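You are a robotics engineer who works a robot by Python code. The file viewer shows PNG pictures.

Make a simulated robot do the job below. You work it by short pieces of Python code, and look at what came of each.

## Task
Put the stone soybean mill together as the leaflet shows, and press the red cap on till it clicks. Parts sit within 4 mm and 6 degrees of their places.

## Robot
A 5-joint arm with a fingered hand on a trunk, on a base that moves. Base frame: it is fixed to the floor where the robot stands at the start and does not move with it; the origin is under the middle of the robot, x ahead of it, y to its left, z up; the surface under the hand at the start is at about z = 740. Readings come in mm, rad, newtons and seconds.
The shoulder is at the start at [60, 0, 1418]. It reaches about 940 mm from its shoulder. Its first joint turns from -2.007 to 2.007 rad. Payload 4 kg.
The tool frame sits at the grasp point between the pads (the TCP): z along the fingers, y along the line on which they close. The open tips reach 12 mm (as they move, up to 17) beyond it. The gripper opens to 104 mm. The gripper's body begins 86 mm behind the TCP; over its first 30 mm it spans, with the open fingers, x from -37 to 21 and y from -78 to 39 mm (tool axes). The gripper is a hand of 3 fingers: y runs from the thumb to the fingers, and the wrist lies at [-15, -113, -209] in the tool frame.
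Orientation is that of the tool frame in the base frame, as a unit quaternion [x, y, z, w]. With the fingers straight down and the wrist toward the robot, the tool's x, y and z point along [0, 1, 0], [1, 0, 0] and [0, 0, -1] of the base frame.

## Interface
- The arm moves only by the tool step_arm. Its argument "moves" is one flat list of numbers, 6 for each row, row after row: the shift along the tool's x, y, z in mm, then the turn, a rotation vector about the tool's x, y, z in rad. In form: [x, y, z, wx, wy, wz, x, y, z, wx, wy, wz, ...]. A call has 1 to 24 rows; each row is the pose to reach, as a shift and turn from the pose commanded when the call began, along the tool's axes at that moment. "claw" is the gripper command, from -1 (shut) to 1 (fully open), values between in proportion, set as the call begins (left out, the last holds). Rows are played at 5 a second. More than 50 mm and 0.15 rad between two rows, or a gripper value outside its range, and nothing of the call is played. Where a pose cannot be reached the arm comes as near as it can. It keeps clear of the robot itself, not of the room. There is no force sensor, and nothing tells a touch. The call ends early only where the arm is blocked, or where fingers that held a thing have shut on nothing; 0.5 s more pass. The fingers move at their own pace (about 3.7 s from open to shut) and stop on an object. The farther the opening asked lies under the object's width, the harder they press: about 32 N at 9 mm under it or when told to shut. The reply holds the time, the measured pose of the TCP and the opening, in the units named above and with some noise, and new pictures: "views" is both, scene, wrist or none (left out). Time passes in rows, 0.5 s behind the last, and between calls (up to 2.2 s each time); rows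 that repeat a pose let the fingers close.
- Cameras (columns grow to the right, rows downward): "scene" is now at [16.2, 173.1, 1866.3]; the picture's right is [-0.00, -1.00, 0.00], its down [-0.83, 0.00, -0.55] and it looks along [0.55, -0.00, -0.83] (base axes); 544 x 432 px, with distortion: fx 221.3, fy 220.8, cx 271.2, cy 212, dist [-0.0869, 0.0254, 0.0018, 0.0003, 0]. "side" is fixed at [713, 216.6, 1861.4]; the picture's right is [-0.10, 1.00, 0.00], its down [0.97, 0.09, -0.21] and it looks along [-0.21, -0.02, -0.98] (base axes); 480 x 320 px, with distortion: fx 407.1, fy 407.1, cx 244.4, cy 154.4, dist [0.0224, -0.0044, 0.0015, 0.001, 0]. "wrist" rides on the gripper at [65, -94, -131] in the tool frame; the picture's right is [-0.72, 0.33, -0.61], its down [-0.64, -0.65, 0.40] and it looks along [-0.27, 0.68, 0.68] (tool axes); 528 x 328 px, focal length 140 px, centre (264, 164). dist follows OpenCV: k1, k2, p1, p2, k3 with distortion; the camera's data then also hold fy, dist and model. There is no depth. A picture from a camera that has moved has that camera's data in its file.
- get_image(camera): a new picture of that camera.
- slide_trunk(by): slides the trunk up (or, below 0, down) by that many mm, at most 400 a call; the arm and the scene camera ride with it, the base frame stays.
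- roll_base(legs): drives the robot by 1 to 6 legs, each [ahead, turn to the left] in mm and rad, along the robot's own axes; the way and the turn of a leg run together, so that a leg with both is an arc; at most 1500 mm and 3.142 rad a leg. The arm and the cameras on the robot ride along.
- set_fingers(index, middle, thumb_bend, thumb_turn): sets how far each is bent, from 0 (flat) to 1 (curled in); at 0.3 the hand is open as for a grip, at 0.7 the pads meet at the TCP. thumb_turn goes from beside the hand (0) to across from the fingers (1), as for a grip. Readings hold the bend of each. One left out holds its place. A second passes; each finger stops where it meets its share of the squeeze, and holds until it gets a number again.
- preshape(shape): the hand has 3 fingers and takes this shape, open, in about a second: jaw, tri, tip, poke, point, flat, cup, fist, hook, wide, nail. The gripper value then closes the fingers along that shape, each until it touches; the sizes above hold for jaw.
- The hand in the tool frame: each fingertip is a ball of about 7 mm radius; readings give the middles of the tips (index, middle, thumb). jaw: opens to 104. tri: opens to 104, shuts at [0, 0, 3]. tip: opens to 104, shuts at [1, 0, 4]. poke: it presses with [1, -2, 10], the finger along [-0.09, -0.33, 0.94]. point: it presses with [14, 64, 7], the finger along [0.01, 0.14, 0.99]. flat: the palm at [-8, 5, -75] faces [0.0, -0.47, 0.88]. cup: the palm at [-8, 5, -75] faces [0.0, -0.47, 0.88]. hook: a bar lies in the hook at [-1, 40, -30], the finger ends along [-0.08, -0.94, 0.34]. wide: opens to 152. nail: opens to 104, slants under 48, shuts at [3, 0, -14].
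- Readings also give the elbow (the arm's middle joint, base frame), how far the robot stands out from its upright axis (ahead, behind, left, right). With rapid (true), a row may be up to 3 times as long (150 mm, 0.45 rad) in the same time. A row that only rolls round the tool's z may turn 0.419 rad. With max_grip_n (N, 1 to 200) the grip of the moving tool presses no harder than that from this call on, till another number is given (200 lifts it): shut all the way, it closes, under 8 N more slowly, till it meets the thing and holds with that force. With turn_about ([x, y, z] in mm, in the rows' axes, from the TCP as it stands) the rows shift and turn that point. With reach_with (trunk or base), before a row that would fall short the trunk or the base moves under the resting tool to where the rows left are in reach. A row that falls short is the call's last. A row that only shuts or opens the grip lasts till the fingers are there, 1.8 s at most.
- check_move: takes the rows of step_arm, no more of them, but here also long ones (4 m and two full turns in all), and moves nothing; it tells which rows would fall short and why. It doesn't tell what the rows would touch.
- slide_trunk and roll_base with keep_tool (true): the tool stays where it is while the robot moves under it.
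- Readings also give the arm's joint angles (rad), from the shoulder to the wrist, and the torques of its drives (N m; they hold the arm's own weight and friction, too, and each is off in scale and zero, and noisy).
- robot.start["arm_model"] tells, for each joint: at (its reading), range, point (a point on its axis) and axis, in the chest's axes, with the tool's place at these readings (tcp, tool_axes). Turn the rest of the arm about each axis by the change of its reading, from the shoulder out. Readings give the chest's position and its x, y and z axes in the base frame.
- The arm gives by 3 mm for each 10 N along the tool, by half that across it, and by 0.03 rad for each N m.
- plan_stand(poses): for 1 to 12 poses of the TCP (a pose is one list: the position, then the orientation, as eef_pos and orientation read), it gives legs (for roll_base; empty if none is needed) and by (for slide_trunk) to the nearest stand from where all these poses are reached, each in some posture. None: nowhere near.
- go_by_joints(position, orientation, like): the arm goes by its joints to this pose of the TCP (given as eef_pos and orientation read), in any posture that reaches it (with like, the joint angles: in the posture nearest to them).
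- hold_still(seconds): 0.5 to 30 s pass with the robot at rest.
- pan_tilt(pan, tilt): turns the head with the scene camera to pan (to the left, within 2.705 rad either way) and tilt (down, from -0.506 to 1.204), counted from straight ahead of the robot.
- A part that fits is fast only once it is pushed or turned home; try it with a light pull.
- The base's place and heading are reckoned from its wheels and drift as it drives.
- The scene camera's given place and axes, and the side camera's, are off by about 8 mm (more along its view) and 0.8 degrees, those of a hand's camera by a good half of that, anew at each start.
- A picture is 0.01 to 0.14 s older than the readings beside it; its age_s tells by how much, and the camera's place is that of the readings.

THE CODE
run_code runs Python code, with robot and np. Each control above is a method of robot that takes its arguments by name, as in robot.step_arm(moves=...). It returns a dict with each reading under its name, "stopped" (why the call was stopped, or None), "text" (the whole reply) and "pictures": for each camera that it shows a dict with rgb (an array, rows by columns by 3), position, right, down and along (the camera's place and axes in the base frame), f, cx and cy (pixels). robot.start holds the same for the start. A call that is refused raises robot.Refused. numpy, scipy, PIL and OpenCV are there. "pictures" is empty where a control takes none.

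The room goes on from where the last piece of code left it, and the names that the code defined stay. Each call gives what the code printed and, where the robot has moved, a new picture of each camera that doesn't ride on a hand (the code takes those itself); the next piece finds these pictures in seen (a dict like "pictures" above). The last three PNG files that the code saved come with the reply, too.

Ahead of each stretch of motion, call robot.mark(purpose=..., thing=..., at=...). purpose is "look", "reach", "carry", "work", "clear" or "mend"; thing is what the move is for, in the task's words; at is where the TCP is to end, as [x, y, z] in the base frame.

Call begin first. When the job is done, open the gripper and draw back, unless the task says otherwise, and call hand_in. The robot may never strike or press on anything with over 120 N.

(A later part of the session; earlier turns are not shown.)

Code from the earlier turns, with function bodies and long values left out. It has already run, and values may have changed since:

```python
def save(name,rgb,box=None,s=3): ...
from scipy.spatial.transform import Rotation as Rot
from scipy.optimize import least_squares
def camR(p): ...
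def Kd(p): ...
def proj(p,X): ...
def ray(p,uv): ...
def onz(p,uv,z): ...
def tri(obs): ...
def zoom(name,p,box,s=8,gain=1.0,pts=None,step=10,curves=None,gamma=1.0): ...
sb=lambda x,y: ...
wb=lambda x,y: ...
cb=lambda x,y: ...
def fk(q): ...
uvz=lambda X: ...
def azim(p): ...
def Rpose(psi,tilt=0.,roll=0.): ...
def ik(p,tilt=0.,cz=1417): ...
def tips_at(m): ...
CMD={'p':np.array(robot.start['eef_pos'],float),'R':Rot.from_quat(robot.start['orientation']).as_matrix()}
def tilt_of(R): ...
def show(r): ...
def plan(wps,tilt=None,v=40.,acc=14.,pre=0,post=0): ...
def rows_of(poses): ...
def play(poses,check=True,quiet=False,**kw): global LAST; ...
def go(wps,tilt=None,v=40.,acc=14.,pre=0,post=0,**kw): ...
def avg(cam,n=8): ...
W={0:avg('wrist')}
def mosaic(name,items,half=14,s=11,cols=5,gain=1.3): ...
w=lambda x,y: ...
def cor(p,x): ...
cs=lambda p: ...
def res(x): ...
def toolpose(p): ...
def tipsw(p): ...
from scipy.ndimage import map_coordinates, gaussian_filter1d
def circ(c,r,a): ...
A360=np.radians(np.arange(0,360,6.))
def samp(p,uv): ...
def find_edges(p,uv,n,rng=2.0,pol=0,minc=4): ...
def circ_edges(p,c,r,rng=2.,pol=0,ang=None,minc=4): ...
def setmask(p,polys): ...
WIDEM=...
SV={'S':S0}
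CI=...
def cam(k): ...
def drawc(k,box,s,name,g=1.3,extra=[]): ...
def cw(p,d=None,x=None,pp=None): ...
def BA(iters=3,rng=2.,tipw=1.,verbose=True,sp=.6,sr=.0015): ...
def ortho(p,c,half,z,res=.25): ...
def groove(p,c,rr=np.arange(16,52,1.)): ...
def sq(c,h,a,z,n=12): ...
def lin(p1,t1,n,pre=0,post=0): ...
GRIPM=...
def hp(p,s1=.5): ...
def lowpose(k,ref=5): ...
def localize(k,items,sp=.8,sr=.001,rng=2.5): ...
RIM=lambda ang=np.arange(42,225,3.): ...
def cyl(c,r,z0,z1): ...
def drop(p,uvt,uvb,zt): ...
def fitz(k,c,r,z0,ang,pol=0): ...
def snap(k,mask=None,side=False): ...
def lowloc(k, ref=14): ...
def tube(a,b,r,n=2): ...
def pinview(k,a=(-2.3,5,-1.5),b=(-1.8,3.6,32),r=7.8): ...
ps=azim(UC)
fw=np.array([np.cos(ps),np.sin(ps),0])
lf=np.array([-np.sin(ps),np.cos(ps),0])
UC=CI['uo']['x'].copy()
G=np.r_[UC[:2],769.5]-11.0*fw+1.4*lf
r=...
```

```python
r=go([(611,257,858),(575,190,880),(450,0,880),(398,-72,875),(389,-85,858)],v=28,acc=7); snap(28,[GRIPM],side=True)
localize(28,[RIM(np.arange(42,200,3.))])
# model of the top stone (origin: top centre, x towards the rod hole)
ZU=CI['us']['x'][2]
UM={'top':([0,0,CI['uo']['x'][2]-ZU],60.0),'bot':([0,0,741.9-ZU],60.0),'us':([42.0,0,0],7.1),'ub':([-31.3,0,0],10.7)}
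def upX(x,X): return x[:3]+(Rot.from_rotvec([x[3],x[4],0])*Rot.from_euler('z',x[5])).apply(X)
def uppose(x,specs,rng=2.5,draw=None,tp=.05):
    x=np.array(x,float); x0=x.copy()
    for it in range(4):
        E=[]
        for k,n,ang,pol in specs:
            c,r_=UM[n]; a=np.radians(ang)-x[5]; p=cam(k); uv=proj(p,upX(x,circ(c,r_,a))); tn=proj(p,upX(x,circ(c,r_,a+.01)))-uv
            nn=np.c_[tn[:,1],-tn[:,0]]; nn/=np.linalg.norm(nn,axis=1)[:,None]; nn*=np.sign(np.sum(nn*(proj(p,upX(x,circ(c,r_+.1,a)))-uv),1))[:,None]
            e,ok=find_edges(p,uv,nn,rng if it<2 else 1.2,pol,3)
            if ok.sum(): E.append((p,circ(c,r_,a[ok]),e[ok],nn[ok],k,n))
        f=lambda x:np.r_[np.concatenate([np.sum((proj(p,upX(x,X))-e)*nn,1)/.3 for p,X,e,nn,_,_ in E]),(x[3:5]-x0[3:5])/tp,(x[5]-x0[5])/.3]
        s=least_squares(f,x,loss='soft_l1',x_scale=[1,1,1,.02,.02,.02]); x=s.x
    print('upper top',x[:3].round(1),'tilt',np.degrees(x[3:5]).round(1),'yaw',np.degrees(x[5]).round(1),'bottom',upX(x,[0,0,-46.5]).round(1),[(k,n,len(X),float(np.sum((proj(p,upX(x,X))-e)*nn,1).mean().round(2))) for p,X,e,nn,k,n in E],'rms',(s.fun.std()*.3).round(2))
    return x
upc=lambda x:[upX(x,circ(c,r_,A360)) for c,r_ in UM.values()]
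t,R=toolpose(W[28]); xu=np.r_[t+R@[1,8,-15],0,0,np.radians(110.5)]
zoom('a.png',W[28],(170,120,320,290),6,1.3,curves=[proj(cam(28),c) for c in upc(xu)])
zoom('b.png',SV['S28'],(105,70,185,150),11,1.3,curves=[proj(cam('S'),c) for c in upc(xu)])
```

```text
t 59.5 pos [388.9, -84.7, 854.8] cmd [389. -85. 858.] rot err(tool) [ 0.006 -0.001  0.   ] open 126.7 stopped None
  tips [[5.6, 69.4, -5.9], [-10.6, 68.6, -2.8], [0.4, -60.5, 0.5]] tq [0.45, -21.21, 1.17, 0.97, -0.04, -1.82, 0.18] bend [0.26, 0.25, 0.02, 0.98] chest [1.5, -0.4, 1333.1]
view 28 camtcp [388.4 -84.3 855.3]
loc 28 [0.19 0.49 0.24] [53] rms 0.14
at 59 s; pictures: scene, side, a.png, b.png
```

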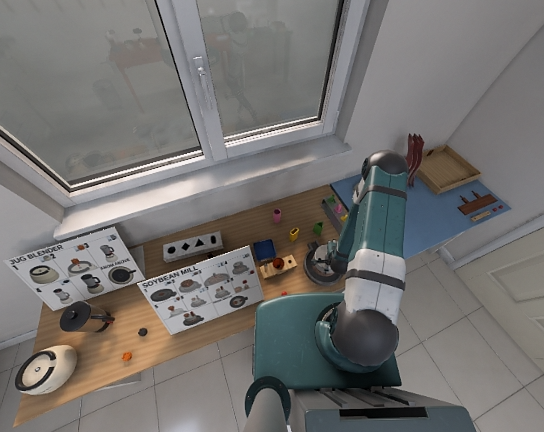

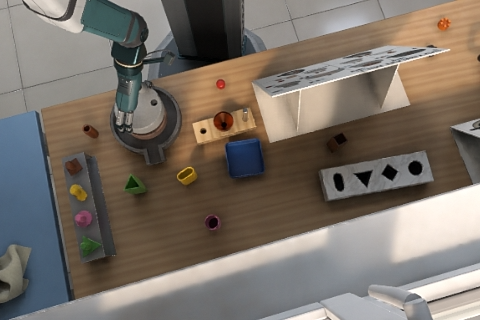

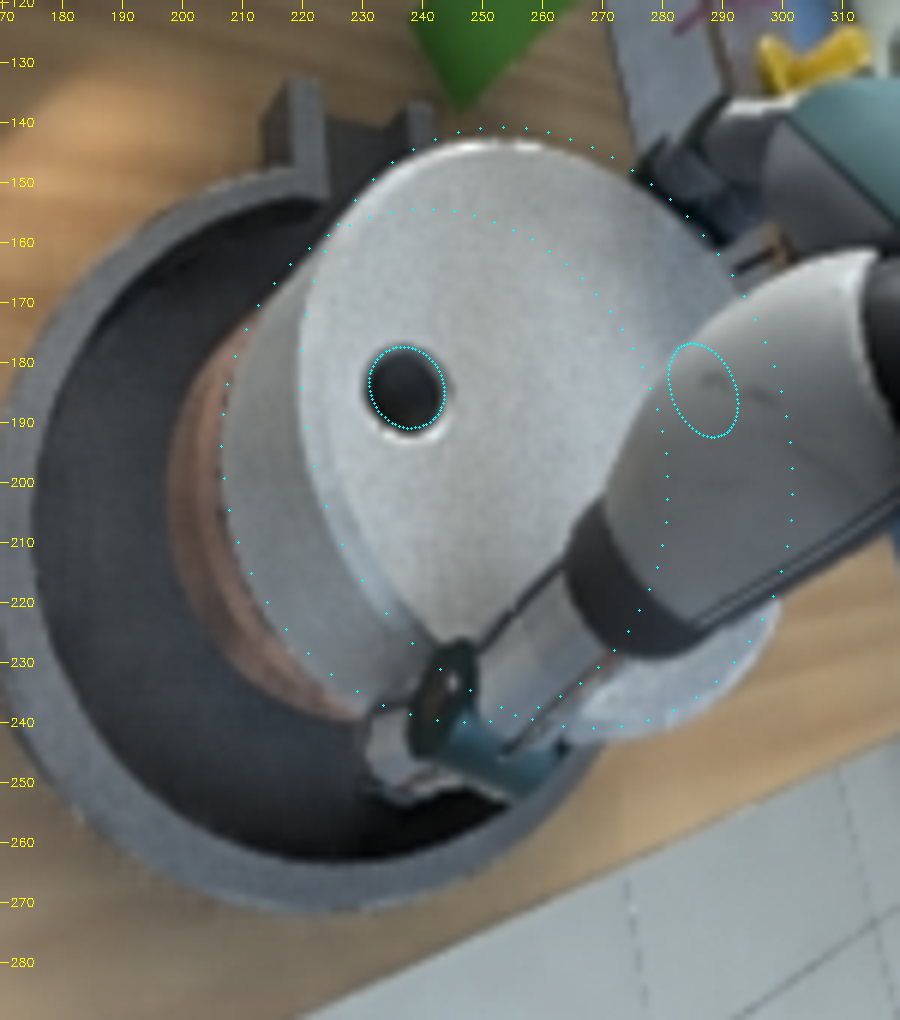

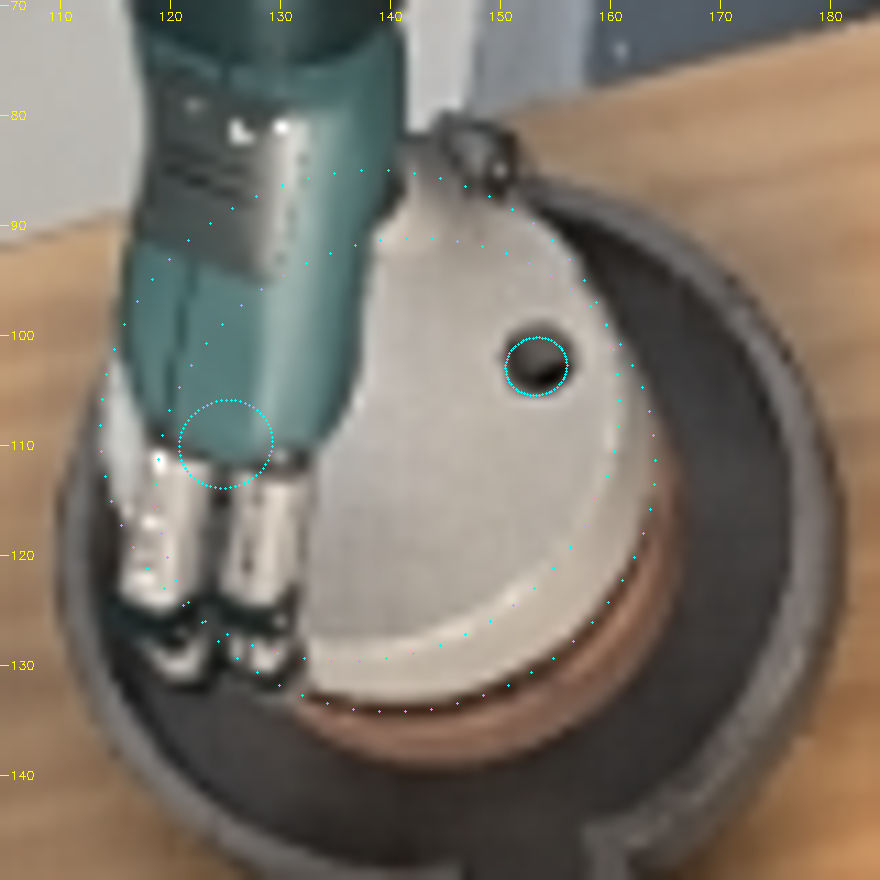

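```python
ar=lambda a,b,s=4.:np.arange(a,b,s)
def upspec(k): return [(k,'top',np.r_[ar(0,50),ar(185,215)],-1),(k,'bot',ar(70,170),(1,0,-1)),(k,'us',ar(0,360,15),1),('S%d'%k,'bot',ar(-10,85),-1),('S%d'%k,'top',np.r_[ar(122,145),ar(268,295)],-1),('S%d'%k,'us',ar(0,360,20),1)]
xu=uppose(xu,upspec(28)); print(CI['lh2']['x'])
setmask(W[23],[WIDEM]); lowloc(23)
print('pin top',tri([(cam(23),(245.2,199.6)),(cam('S'),(141.7,113.0))]))
zoom('a.png',W[28],(170,120,320,290),6,1.3,curves=[proj(cam(28),c) for c in upc(xu)])
zoom('b.png',SV['S24'],(128,100,158,128),24,1.3,curves=[proj(cam('S'),c) for c in cyl(CI['lh2']['x'],7.8,801.5,818)],step=5)
```

```text
upper top [395.4 -85.8 869.8] tilt [-1.2  2.4] yaw 109.8 bottom [393.4 -86.8 823.3] [(28, 'top', 19, -0.03), (28, 'bot', 21, 0.07), (28, 'us', 20, -0.12), ('S28', 'bot', 24, -0.1), ('S28', 'top', 13, 0.19), ('S28', 'us', 18, -0.51)] rms 0.3
[396.78  -87.456 801.498   8.328]
lowloc 23 [-0.059 -0.441 -1.578  0.001  0.001 -0.   ]
pin top (array([396.683, -86.771, 818.682]), [array([0., 0.]), array([0., 0.])])
at 59 s; pictures: a.png, b.png
```

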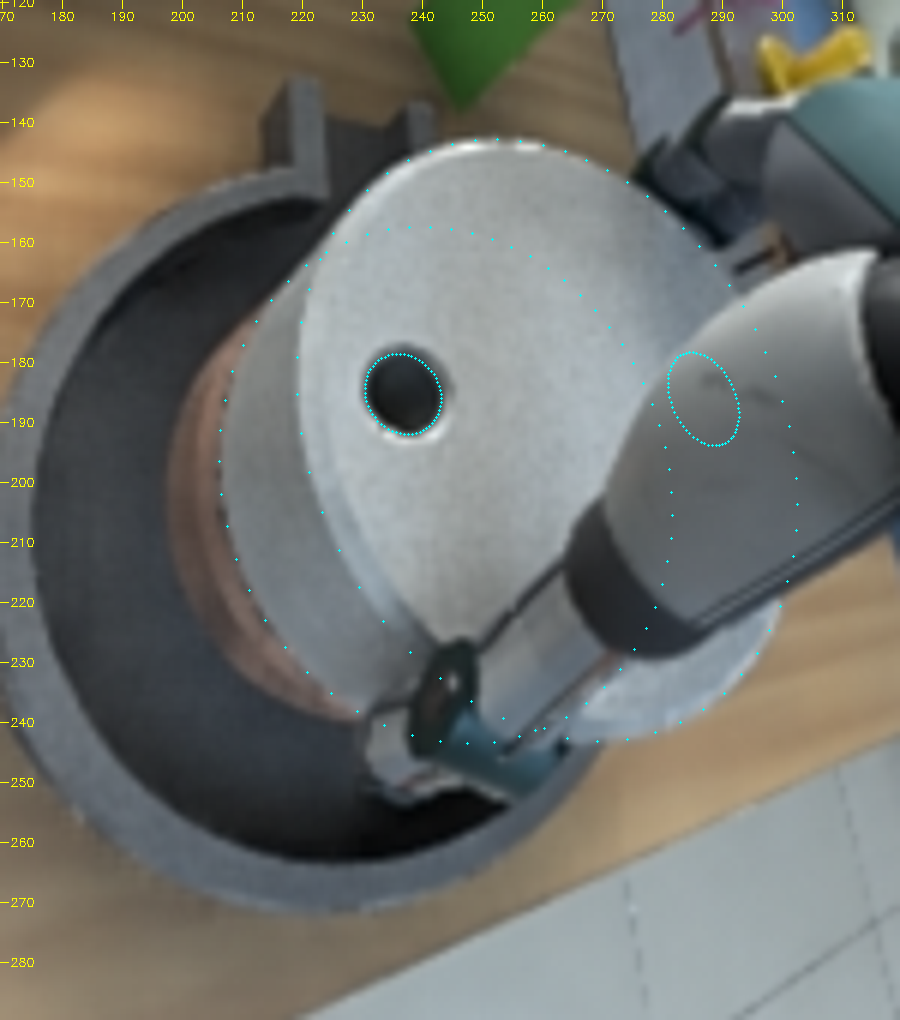

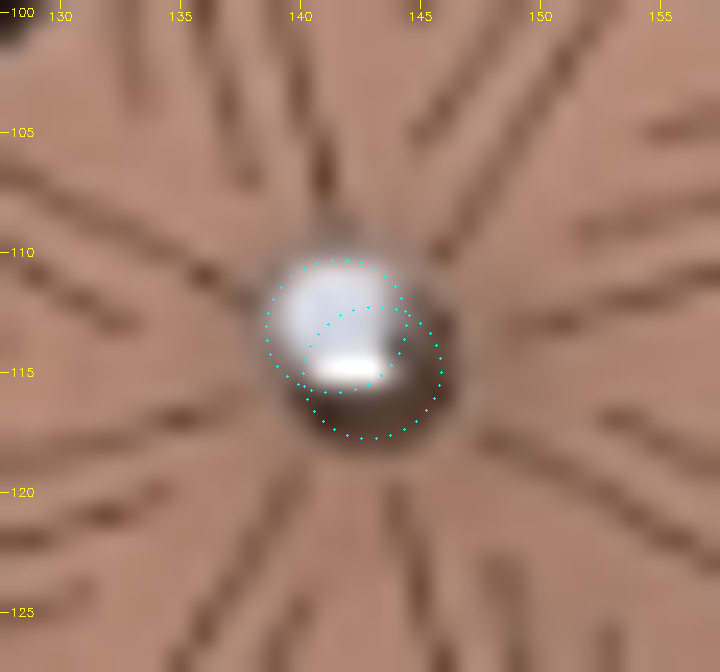

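```python
r=go([CMD['p']+[2.0,0,-2.5]],tilt=-0.008,v=6,acc=4); snap(29,[GRIPM],side=True); localize(29,[RIM(np.arange(42,200,3.))])
xu=uppose(xu+[1.5,0,-2.5,0,-.04,0],upspec(29))
```

```text
t 60.3 pos [390.7, -85.6, 853.5] cmd [391.  -85.  855.5] rot err(tool) [ 0.004 -0.003 -0.001] open 127.0 stopped None
  tips [[6.2, 67.7, -5.6], [-11.7, 67.4, -1.9], [1.3, -62.0, -0.5]] tq [0.24, -20.7, 1.44, 0.36, -0.02, -2.14, 0.21] bend [0.26, 0.26, 0.08, 0.98] chest [1.4, -0.4, 1333.1]
view 29 camtcp [391.7 -85.2 853.4]
loc 29 [-0.92  0.42  0.85] [53] rms 0.14
upper top [396.6 -86.1 869.2] tilt [-1.9  1.2] yaw 109.9 bottom [395.7 -87.6 822.7] [(29, 'top', 19, 0.0), (29, 'bot', 21, -0.06), (29, 'us', 22, -0.24), ('S29', 'bot', 24, 0.0), ('S29', 'top', 13, 0.05), ('S29', 'us', 18, -0.25)] rms 0.32
at 60 s; pictures: scene, side
```

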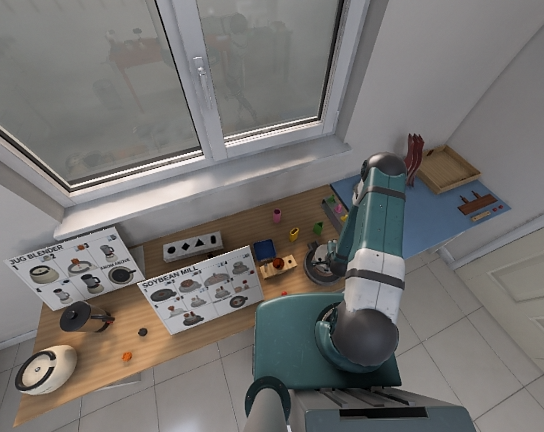

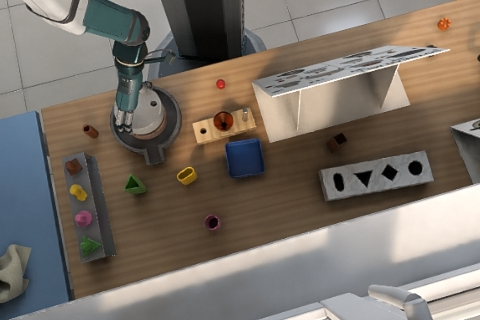

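```python
r=go([CMD['p']+[0.7,0.1,-1.5],CMD['p']+[0.8,0.1,-11]],tilt=0.0,v=2.5,acc=2.5); snap(30,[GRIPM],side=True); localize(30,[RIM(np.arange(42,200,3.))])
xu=uppose(xu+[0.5,0,-9.5,0,0,0],upspec(30))
```

```text
t 61.7 pos [390.7, -84.6, 842.4] cmd [391.8 -84.9 844.5] rot err(tool) [ 0.007 -0.002  0.   ] open 126.5 stopped None
  tips [[6.2, 67.7, -5.6], [-11.7, 67.4, -1.9], [0.4, -62.1, -0.2]] tq [0.48, -20.47, 1.29, 0.41, -0.05, -2.21, 0.22] bend [0.27, 0.26, 0.07, 0.98] chest [1.4, -0.4, 1333.1]
view 30 camtcp [391.7 -83.1 843.5]
loc 30 [-0.08 -0.64 -0.03] [53] rms 0.16
upper top [397.3 -85.4 858.2] tilt [-2.   0.2] yaw 110.6 bottom [397.1 -87.  811.8] [(30, 'top', 20, -0.05), (30, 'bot', 20, 0.08), (30, 'us', 24, -0.06), ('S30', 'bot', 24, -0.1), ('S30', 'top', 13, 0.2), ('S30', 'us', 18, -0.31)] rms 0.26
at 62 s; pictures: scene, side
```

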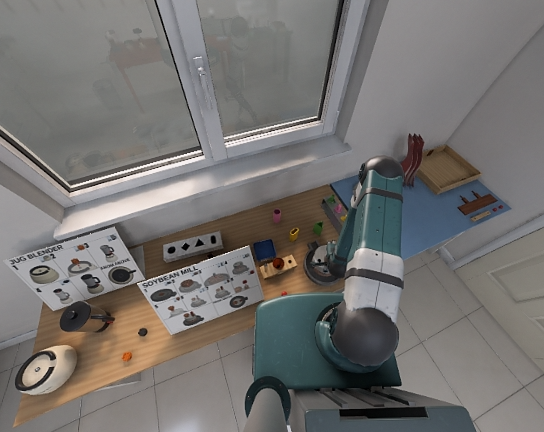

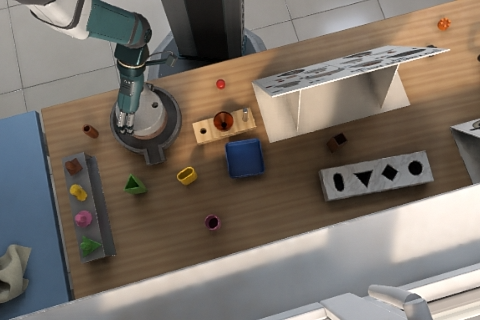

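```python
r=go([CMD['p']+[-0.4,-0.8,-13.5]],v=3,acc=2.5); snap(31,[GRIPM],side=True); localize(31,[RIM(np.arange(42,200,3.))])
xu=uppose(xu+[0,-1,-10,0.03,0,0],upspec(31))
zoom('a.png',W[31],(170,120,320,290),5,1.3,curves=[proj(cam(31),c) for c in upc(xu)])
```

```text
t 63.1 pos [392.4, -84.4, 835.0] cmd [391.4 -85.7 831. ] rot err(tool) [ 0.01  -0.    -0.002] open 126.6 stopped None
  tips [[6.2, 67.7, -5.6], [-11.7, 67.4, -1.9], [0.4, -62.1, -0.2]] tq [0.63, -15.96, 0.68, 1.02, -0.12, -0.88, 0.02] bend [0.26, 0.26, 0.06, 0.98] chest [-0.3, -0.7, 1332.2]
view 31 camtcp [391.  -84.2 835.2]
loc 31 [ 0.17 -0.01 -0.47] [53] rms 0.14
upper top [396.6 -86.2 849.8] tilt [ 0.2 -0.1] yaw 109.8 bottom [396.7 -86.  803.3] [(31, 'top', 20, -0.04), (31, 'bot', 19, 0.04), (31, 'us', 23, -0.06), ('S31', 'bot', 24, 0.14), ('S31', 'top', 13, 0.35), ('S31', 'us', 18, 0.01)] rms 0.27
at 63 s; pictures: scene, side, a.png
```

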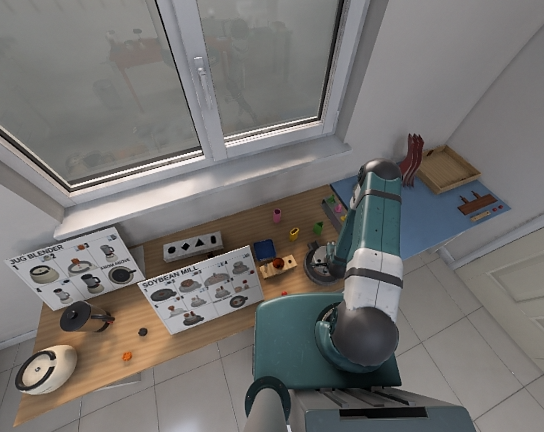

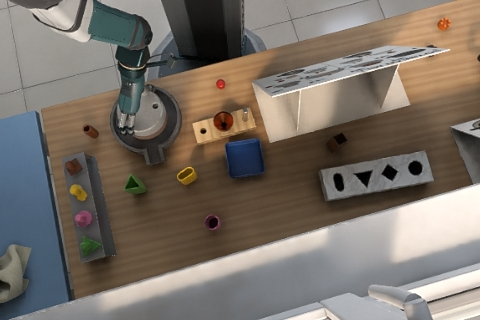

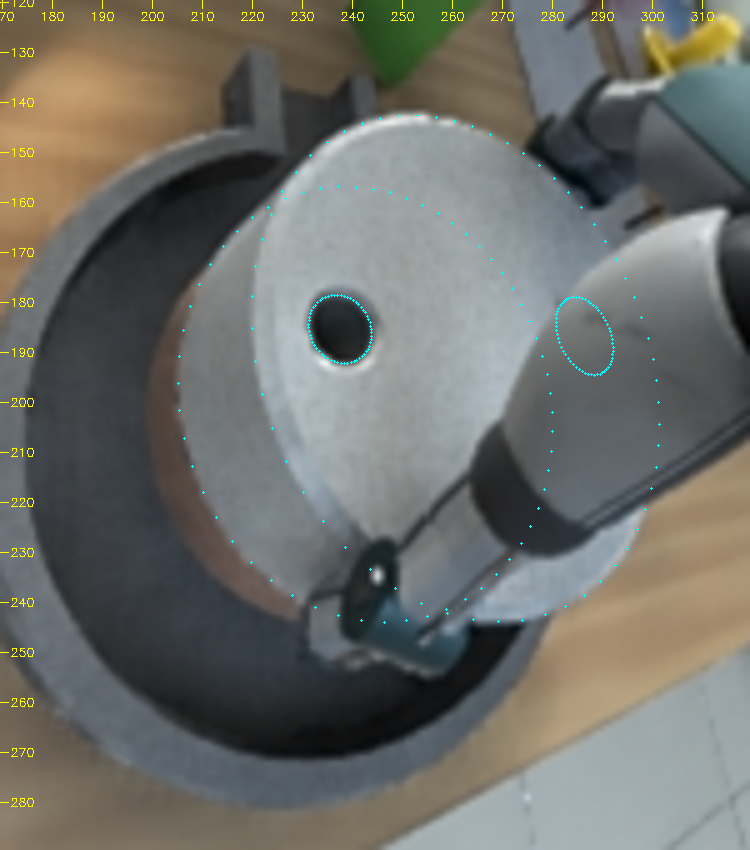

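```python
robot.mark(purpose='clear',thing='upper stone',at=[405,-113,885])
p0=CMD['p'].copy()
r=go([p0+[1.5,0,22],p0+[5,-8,44],(405,-113,885)],v=16,acc=6,pre=5,claw=1)
robot.mark(purpose='reach',thing='feed hole of the upper stone',at=[408,-116,848])
LAST=r=robot.preshape(shape='poke'); show(r); snap(32,side=True)
zoom('a.png',W[32],(170,120,340,290),6,1.3,curves=[proj(cam(32),c) for c in upc(xu)],pts=proj(cam(32),tipsw(W[32])))
zoom('b.png',SV['S32'],(95,60,185,150),10,1.3,curves=[proj(cam('S'),c) for c in upc(xu)],pts=proj(cam('S'),tipsw(W[32])))
```

```text
t 66.7 pos [404.6, -112.9, 883.1] cmd [ 405. -113.  885.] rot err(tool) [ 0.003 -0.001  0.001] open 151.5 stopped None
  tips [[6.2, 82.6, -14.1], [-10.6, 82.2, -13.0], [-0.2, -83.9, -14.5]] tq [0.34, -16.77, 1.24, 0.14, -0.09, -0.59, 0.05] bend [0.14, 0.16, 0.0, 1.0] chest [-0.3, -0.5, 1332.0]
t 68.3 pos [404.6, -113.1, 883.1] cmd [ 405. -113.  885.] rot err(tool) [ 0.003 -0.001  0.001] open 0.3 stopped None
  tips [[1.1, 6.8, 5.3], [-9.0, -2.7, -44.1], [12.2, 2.4, -35.3]] tq [-0.07, -16.03, 1.44, 0.4, -0.04, -0.57, 0.15] bend [0.66, 0.91, 1.0, 0.92] chest [-0.4, -0.6, 1332.0]
view 32 camtcp [ 403.7 -112.6  884.3]
at 68 s; pictures: scene, side, a.png, b.png
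```

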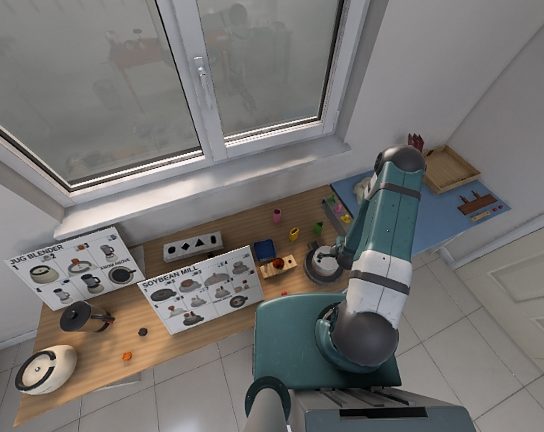

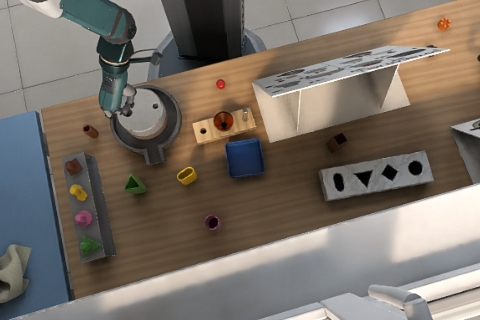

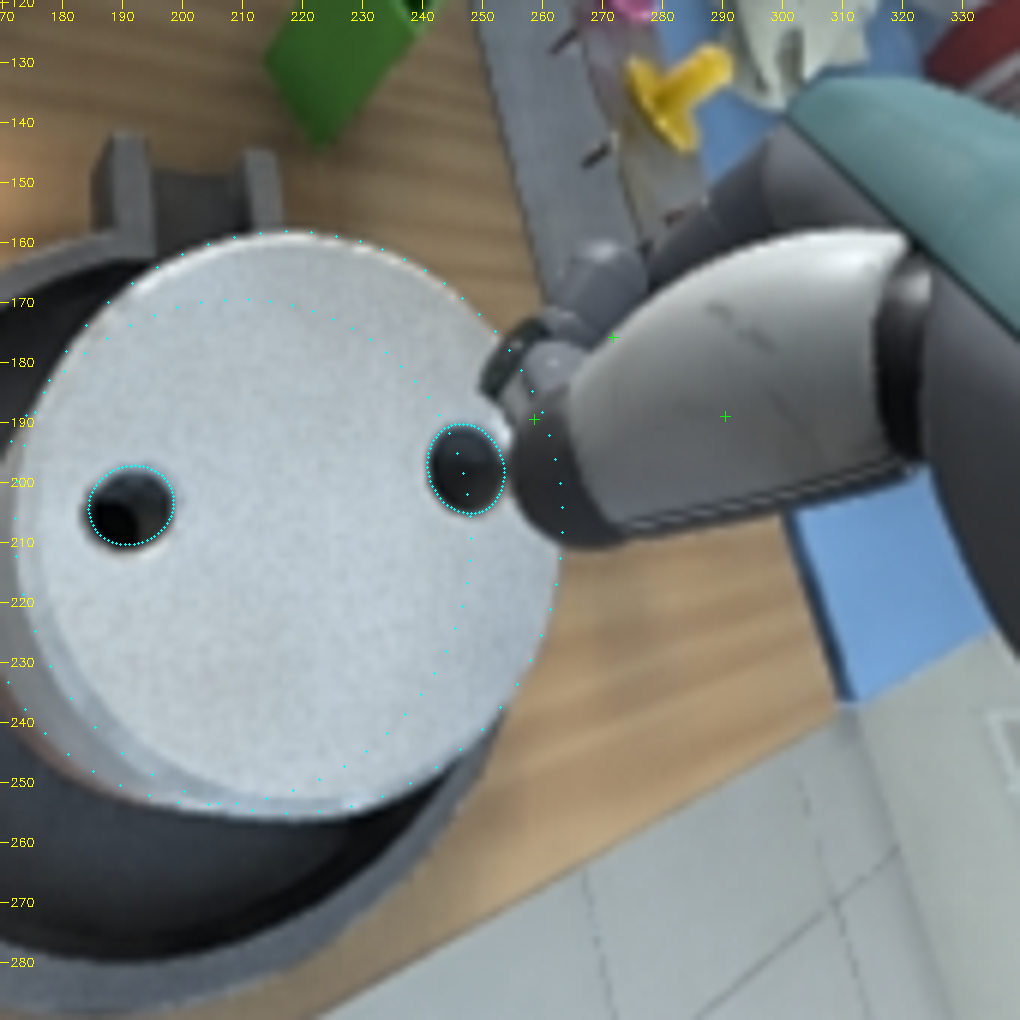

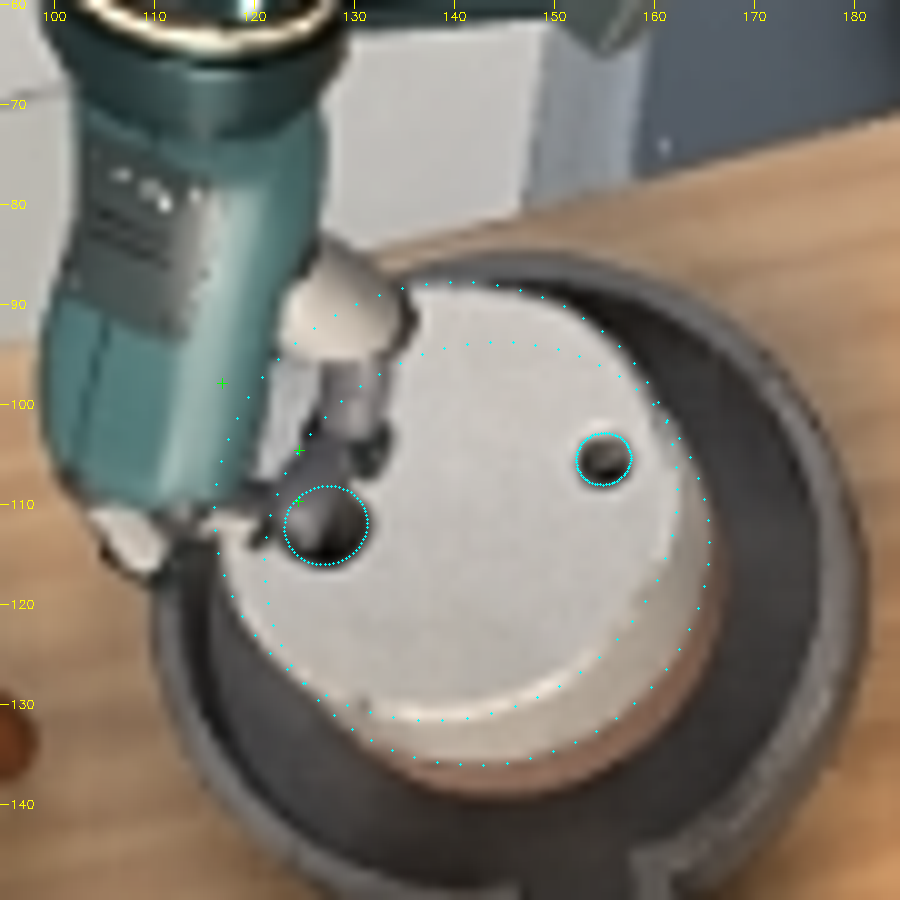

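```python
POKM=[(248,182),(262,160),(300,130),(528,130),(528,328),(400,328),(325,204),(268,214),(254,204)]
setmask(W[32],[POKM]); localize(32,[RIM(np.arange(42,215,3.))])
xu=uppose(xu,upspec(32)+[(32,'ub',ar(0,360,15),1),(32,'top',np.r_[ar(-45,0),ar(215,260)],-1)])
def hole(x,n): return upX(x,UM[n][0])
def tcp_for(tipw,tipt,tilt):
    p=np.array(tipw,float)
    for i in range(4): p=tipw-Rpose(azim(p),tilt)@tipt
    return p
H=hole(xu,'ub'); print(H)
r=go([tcp_for(H+[0,0,11],np.array([1.1,5,5.]),0.35)],tilt=0.35,v=30,acc=12); snap(33,[POKM],side=True)
print('tip',tipsw(W[33])[0])
zoom('a.png',W[33],(200,140,320,260),8,1.3,curves=[proj(cam(33),c) for c in upc(xu)],pts=proj(cam(33),tipsw(W[33])))
zoom('b.png',SV['S33'],(95,70,165,140),13,1.3,pts=proj(cam('S'),tipsw(W[33])))
```

```text
loc 32 [ 0.81 -0.17  0.27] [58] rms 0.11
upper top [396.7 -86.4 850.2] tilt [-0.2 -0.5] yaw 110.1 bottom [397.1 -86.5 803.7] [(32, 'top', 21, -0.22), (32, 'bot', 18, 0.16), (32, 'us', 24, -0.05), ('S32', 'bot', 24, 0.07), ('S32', 'top', 9, 0.28), ('S32', 'us', 18, 0.01), (32, 'ub', 18, 0.05), (32, 'top', 20, 0.11)] rms 0.29
[ 407.414 -115.757  850.4  ]
t 69.9 pos [399.3, -113.6, 862.2] cmd [ 401.  -114.5  864.4] rot err(tool) [ 0.004 -0.003 -0.003] open 0.3 stopped None
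  tips [[1.9, 1.7, 2.1], [-8.7, -3.8, -46.9], [5.7, -2.6, -41.1]] tq [0.18, -15.15, 1.1, 1.41, -0.04, -0.93, 0.16] bend [0.71, 0.93, 1.0, 1.0] chest [-0.3, -0.6, 1332.0]
view 33 camtcp [ 399.  -113.1  864.9]
tip [ 401.811 -112.173  863.519]
at 70 s; pictures: scene, side, a.png, b.png
```

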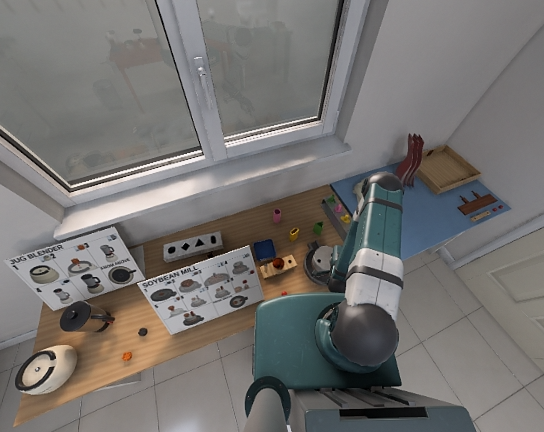

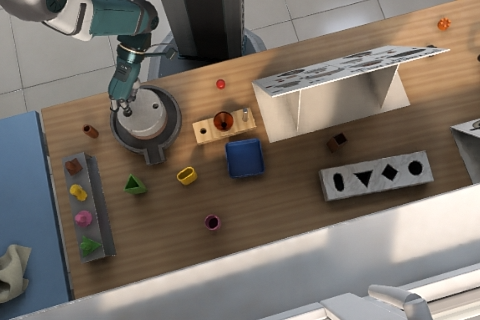

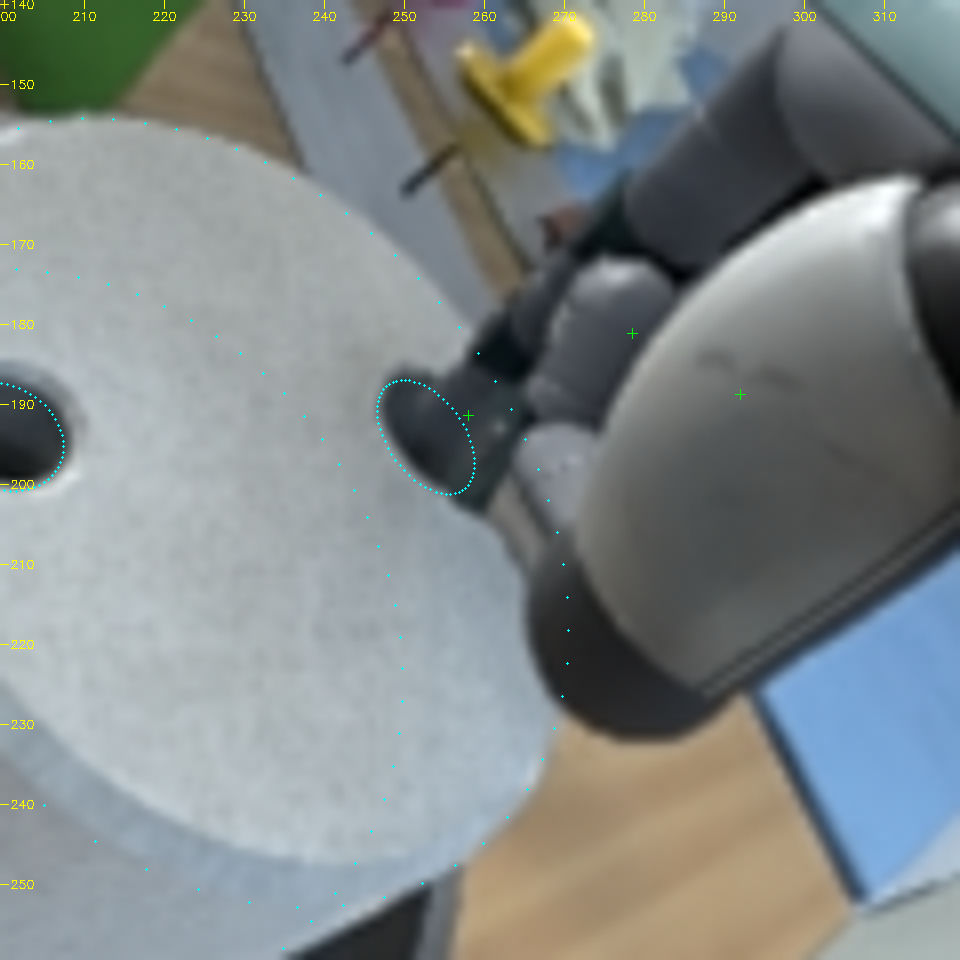

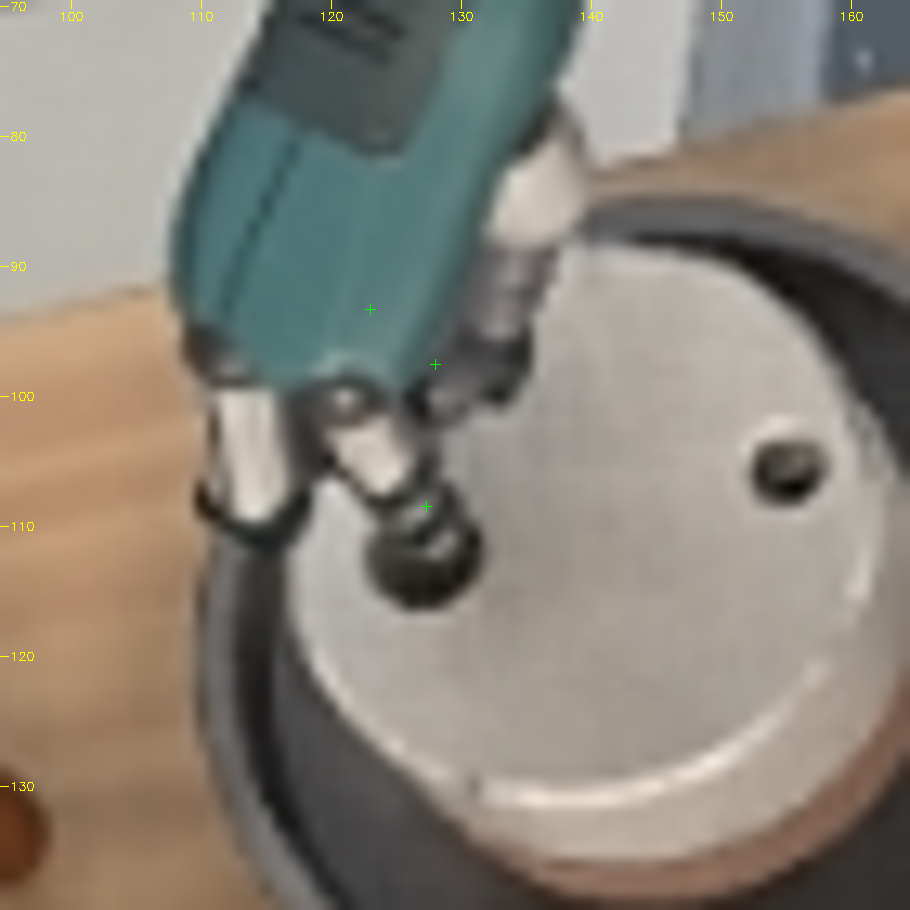

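```python
TT=np.array([1.9,1.5,2.5]); OFF=np.array([1.2,-0.8,1.5]); C_=np.array([396.8,-86.6,0])
arcp=lambda deg,z=843.:tcp_for(C_+[31.3*np.cos(np.radians(deg)),31.3*np.sin(np.radians(deg)),z],TT,0.35)+OFF
r=go([arcp(-70,857),arcp(-70)],v=5,acc=3); print(tipsw(dict(avg('wrist',1)))[0])
robot.mark(purpose='work',thing='upper stone',at=[float(v) for v in arcp(-168)])
r=go([arcp(a) for a in (-80,-90,-98)],v=3,acc=3); snap(34,[POKM],side=True)
print('tip',tipsw(W[34])[0])
zoom('b.png',SV['S34'],(95,70,190,170),9,1.3,pts=proj(cam('S'),tipsw(W[34])),curves=[proj(cam('S'),c) for c in upc(xu)]+[proj(cam('S'),circ(CI['rim']['x'],88.7,A360))])
```

```text
t 71.3 pos [406.0, -118.8, 845.6] cmd [ 405.9 -117.8  846.3] rot err(tool) [ 0.004 -0.003 -0.002] open 0.3 stopped None
  tips [[1.9, 1.7, 2.1], [-8.7, -3.8, -46.9], [5.7, -2.6, -41.1]] tq [0.59, -15.34, 1.0, 1.68, -0.01, -0.76, 0.11] bend [0.71, 0.93, 1.0, 1.0] chest [-0.3, -0.6, 1332.0]
[ 408.786 -116.487  846.102]
t 73.0 pos [392.3, -119.9, 844.5] cmd [ 390.8 -119.3  846.3] rot err(tool) [ 0.003 -0.002 -0.004] open 0.3 stopped None
  tips [[2.2, 3.2, 3.8], [-8.7, -3.8, -46.9], [5.7, -2.6, -41.1]] tq [1.65, -13.22, 1.37, 3.57, -0.08, -0.24, -0.01] bend [0.7, 0.93, 1.0, 1.0] chest [0.2, -0.5, 1332.0]
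view 34 camtcp [ 392.1 -119.1  846.4]
tip [ 396.955 -118.71   843.952]
at 73 s; pictures: scene, side, b.png
```

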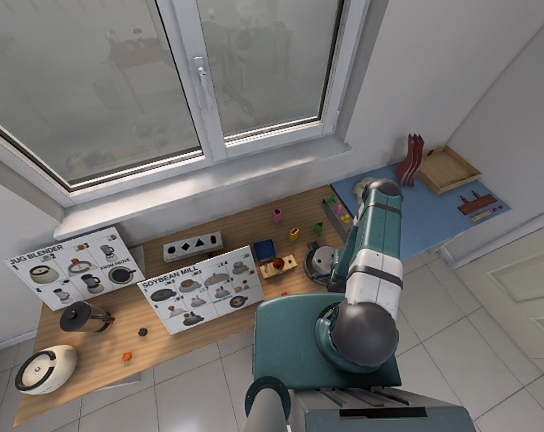

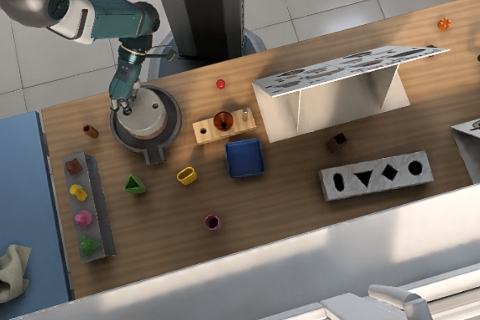

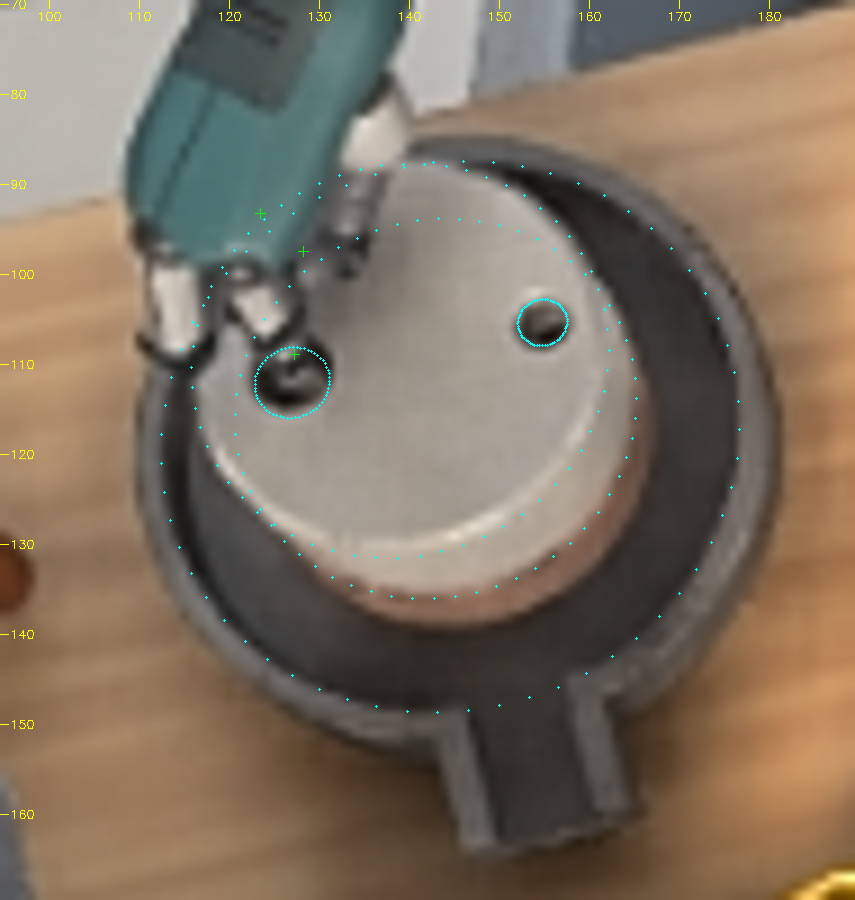

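```python
def lead(deg,L,z=841.5):
    a=np.radians(deg); return tcp_for(C_+31.3*np.array([np.cos(a),np.sin(a),0])+L*np.array([np.sin(a),-np.cos(a),0])+[0,0,z],TT,0.35)+OFF
r=go([lead(-72,22)],v=2.5,acc=2.5); snap(35,[POKM],side=True)
print('tip',tipsw(W[35])[0])
zoom('b.png',SV['S35'],(95,70,190,170),9,1.3,pts=proj(cam('S'),tipsw(W[35])),curves=[proj(cam('S'),c) for c in upc(xu)]+[proj(cam('S'),circ(CI['rim']['x'],88.7,A360))])
zoom('a.png',W[35],(170,130,320,260),7,1.3,curves=[proj(cam(35),c) for c in upc(xu)],pts=proj(cam(35),tipsw(W[35])))
```

```text
t 74.4 pos [387.1, -123.0, 844.9] cmd [ 383.9 -124.8  844.8] rot err(tool) [-0.003 -0.004 -0.006] open 0.3 stopped None
  tips [[2.7, 0.9, 3.0], [-8.7, -3.8, -46.9], [5.7, -2.6, -41.1]] tq [4.46, -10.85, 1.46, 5.41, -0.07, 0.88, -0.54] bend [0.7, 0.93, 1.0, 1.0] chest [1.3, 2.2, 1331.9]
view 35 camtcp [ 386.5 -124.   844.9]
tip [ 389.31  -122.304  842.364]
at 74 s; pictures: scene, side, b.png, a.png
```

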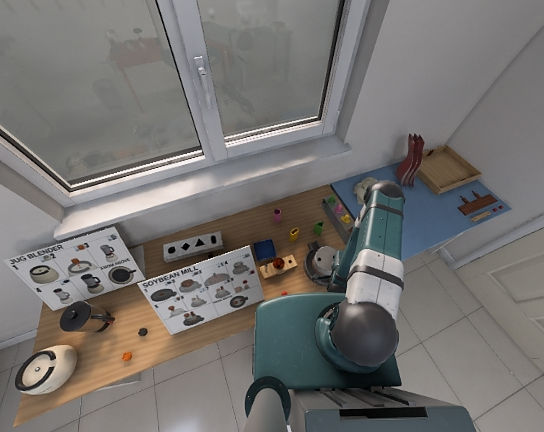

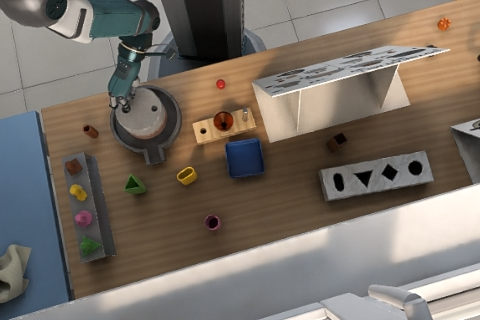

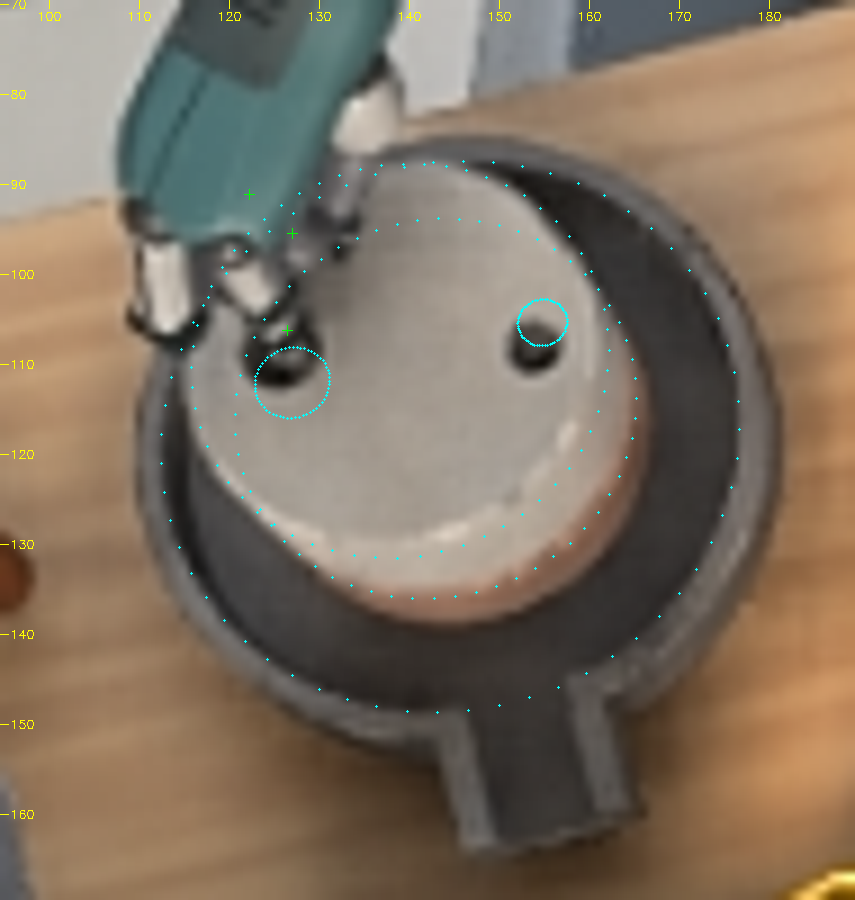

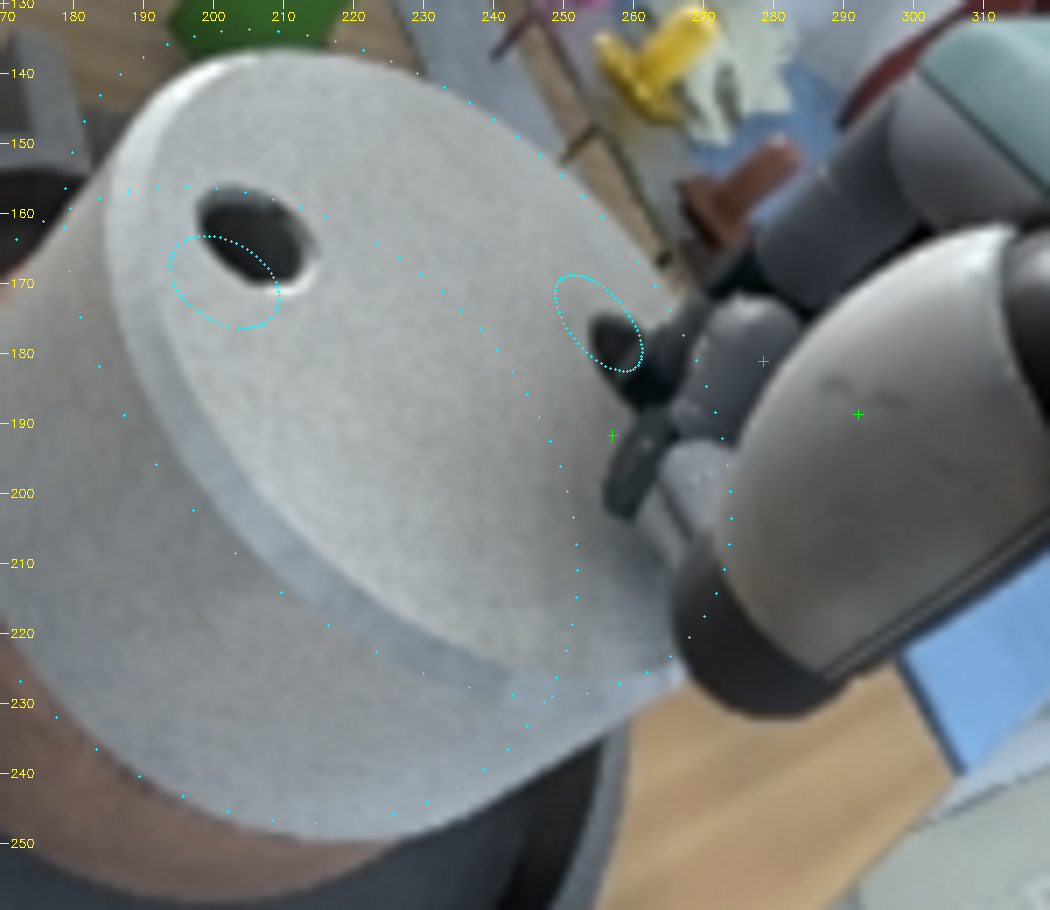

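```python
def hole_side(S,guess,r,rng=2.5):
    c=np.array(guess,float)
    for it in range(4):
        a,e,n,_=circ_edges(cs(S),c,r,rng if it<2 else 1.3,1,ar(0,360,15))
        s=least_squares(lambda q:np.sum((proj(cs(S),circ([q[0],q[1],c[2]],q[2],a))-e)*n,1)/.2,[c[0],c[1],r],loss='soft_l1'); c[:2]=s.x[:2]
    return c,s.x[2]
def yaw_side(S):
    a=np.radians(np.arange(-20,120,1.)); v=samp(cs(S),proj(cs(S),circ(C_+[0,0,850],42,a))).mean(1); a0=a[gaussian_filter1d(v,5).argmin()]
    c,r_=hole_side(S,circ(C_+[0,0,850],42,[a0])[0],7.5); return c,np.degrees(np.arctan2(c[1]-C_[1],c[0]-C_[0]))
print(yaw_side(SV['S35']))
r=go([lead(a,15) for a in range(-88,-141,-8)],v=3.5,acc=3); snap(36,[POKM],side=True)
print(yaw_side(SV['S36']))
zoom('b.png',SV['S36'],(95,70,190,170),9,1.3,pts=proj(cam('S'),tipsw(W[36])),curves=[proj(cam('S'),c) for c in upc(xu)]+[proj(cam('S'),circ(CI['rim']['x'],88.7,A360))])
```

```text
(array([389.89, -48.18, 850.  ]), np.float64(100.19516585724271))
t 77.2 pos [363.7, -101.8, 843.8] cmd [362.3 -99.3 844.8] rot err(tool) [0.    0.    0.006] open 0.3 stopped None
  tips [[3.8, -4.3, 2.4], [-8.7, -3.8, -46.9], [5.7, -2.6, -41.1]] tq [-1.39, -11.15, 1.66, 5.57, -0.05, 0.17, 0.18] bend [0.72, 0.93, 1.0, 1.0] chest [1.3, -0.7, 1333.5]
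view 36 camtcp [ 364.3 -101.   844.6]
(array([432.316, -66.2  , 850.   ]), np.float64(29.872680389149348))
at 77 s; pictures: scene, side, b.png
```

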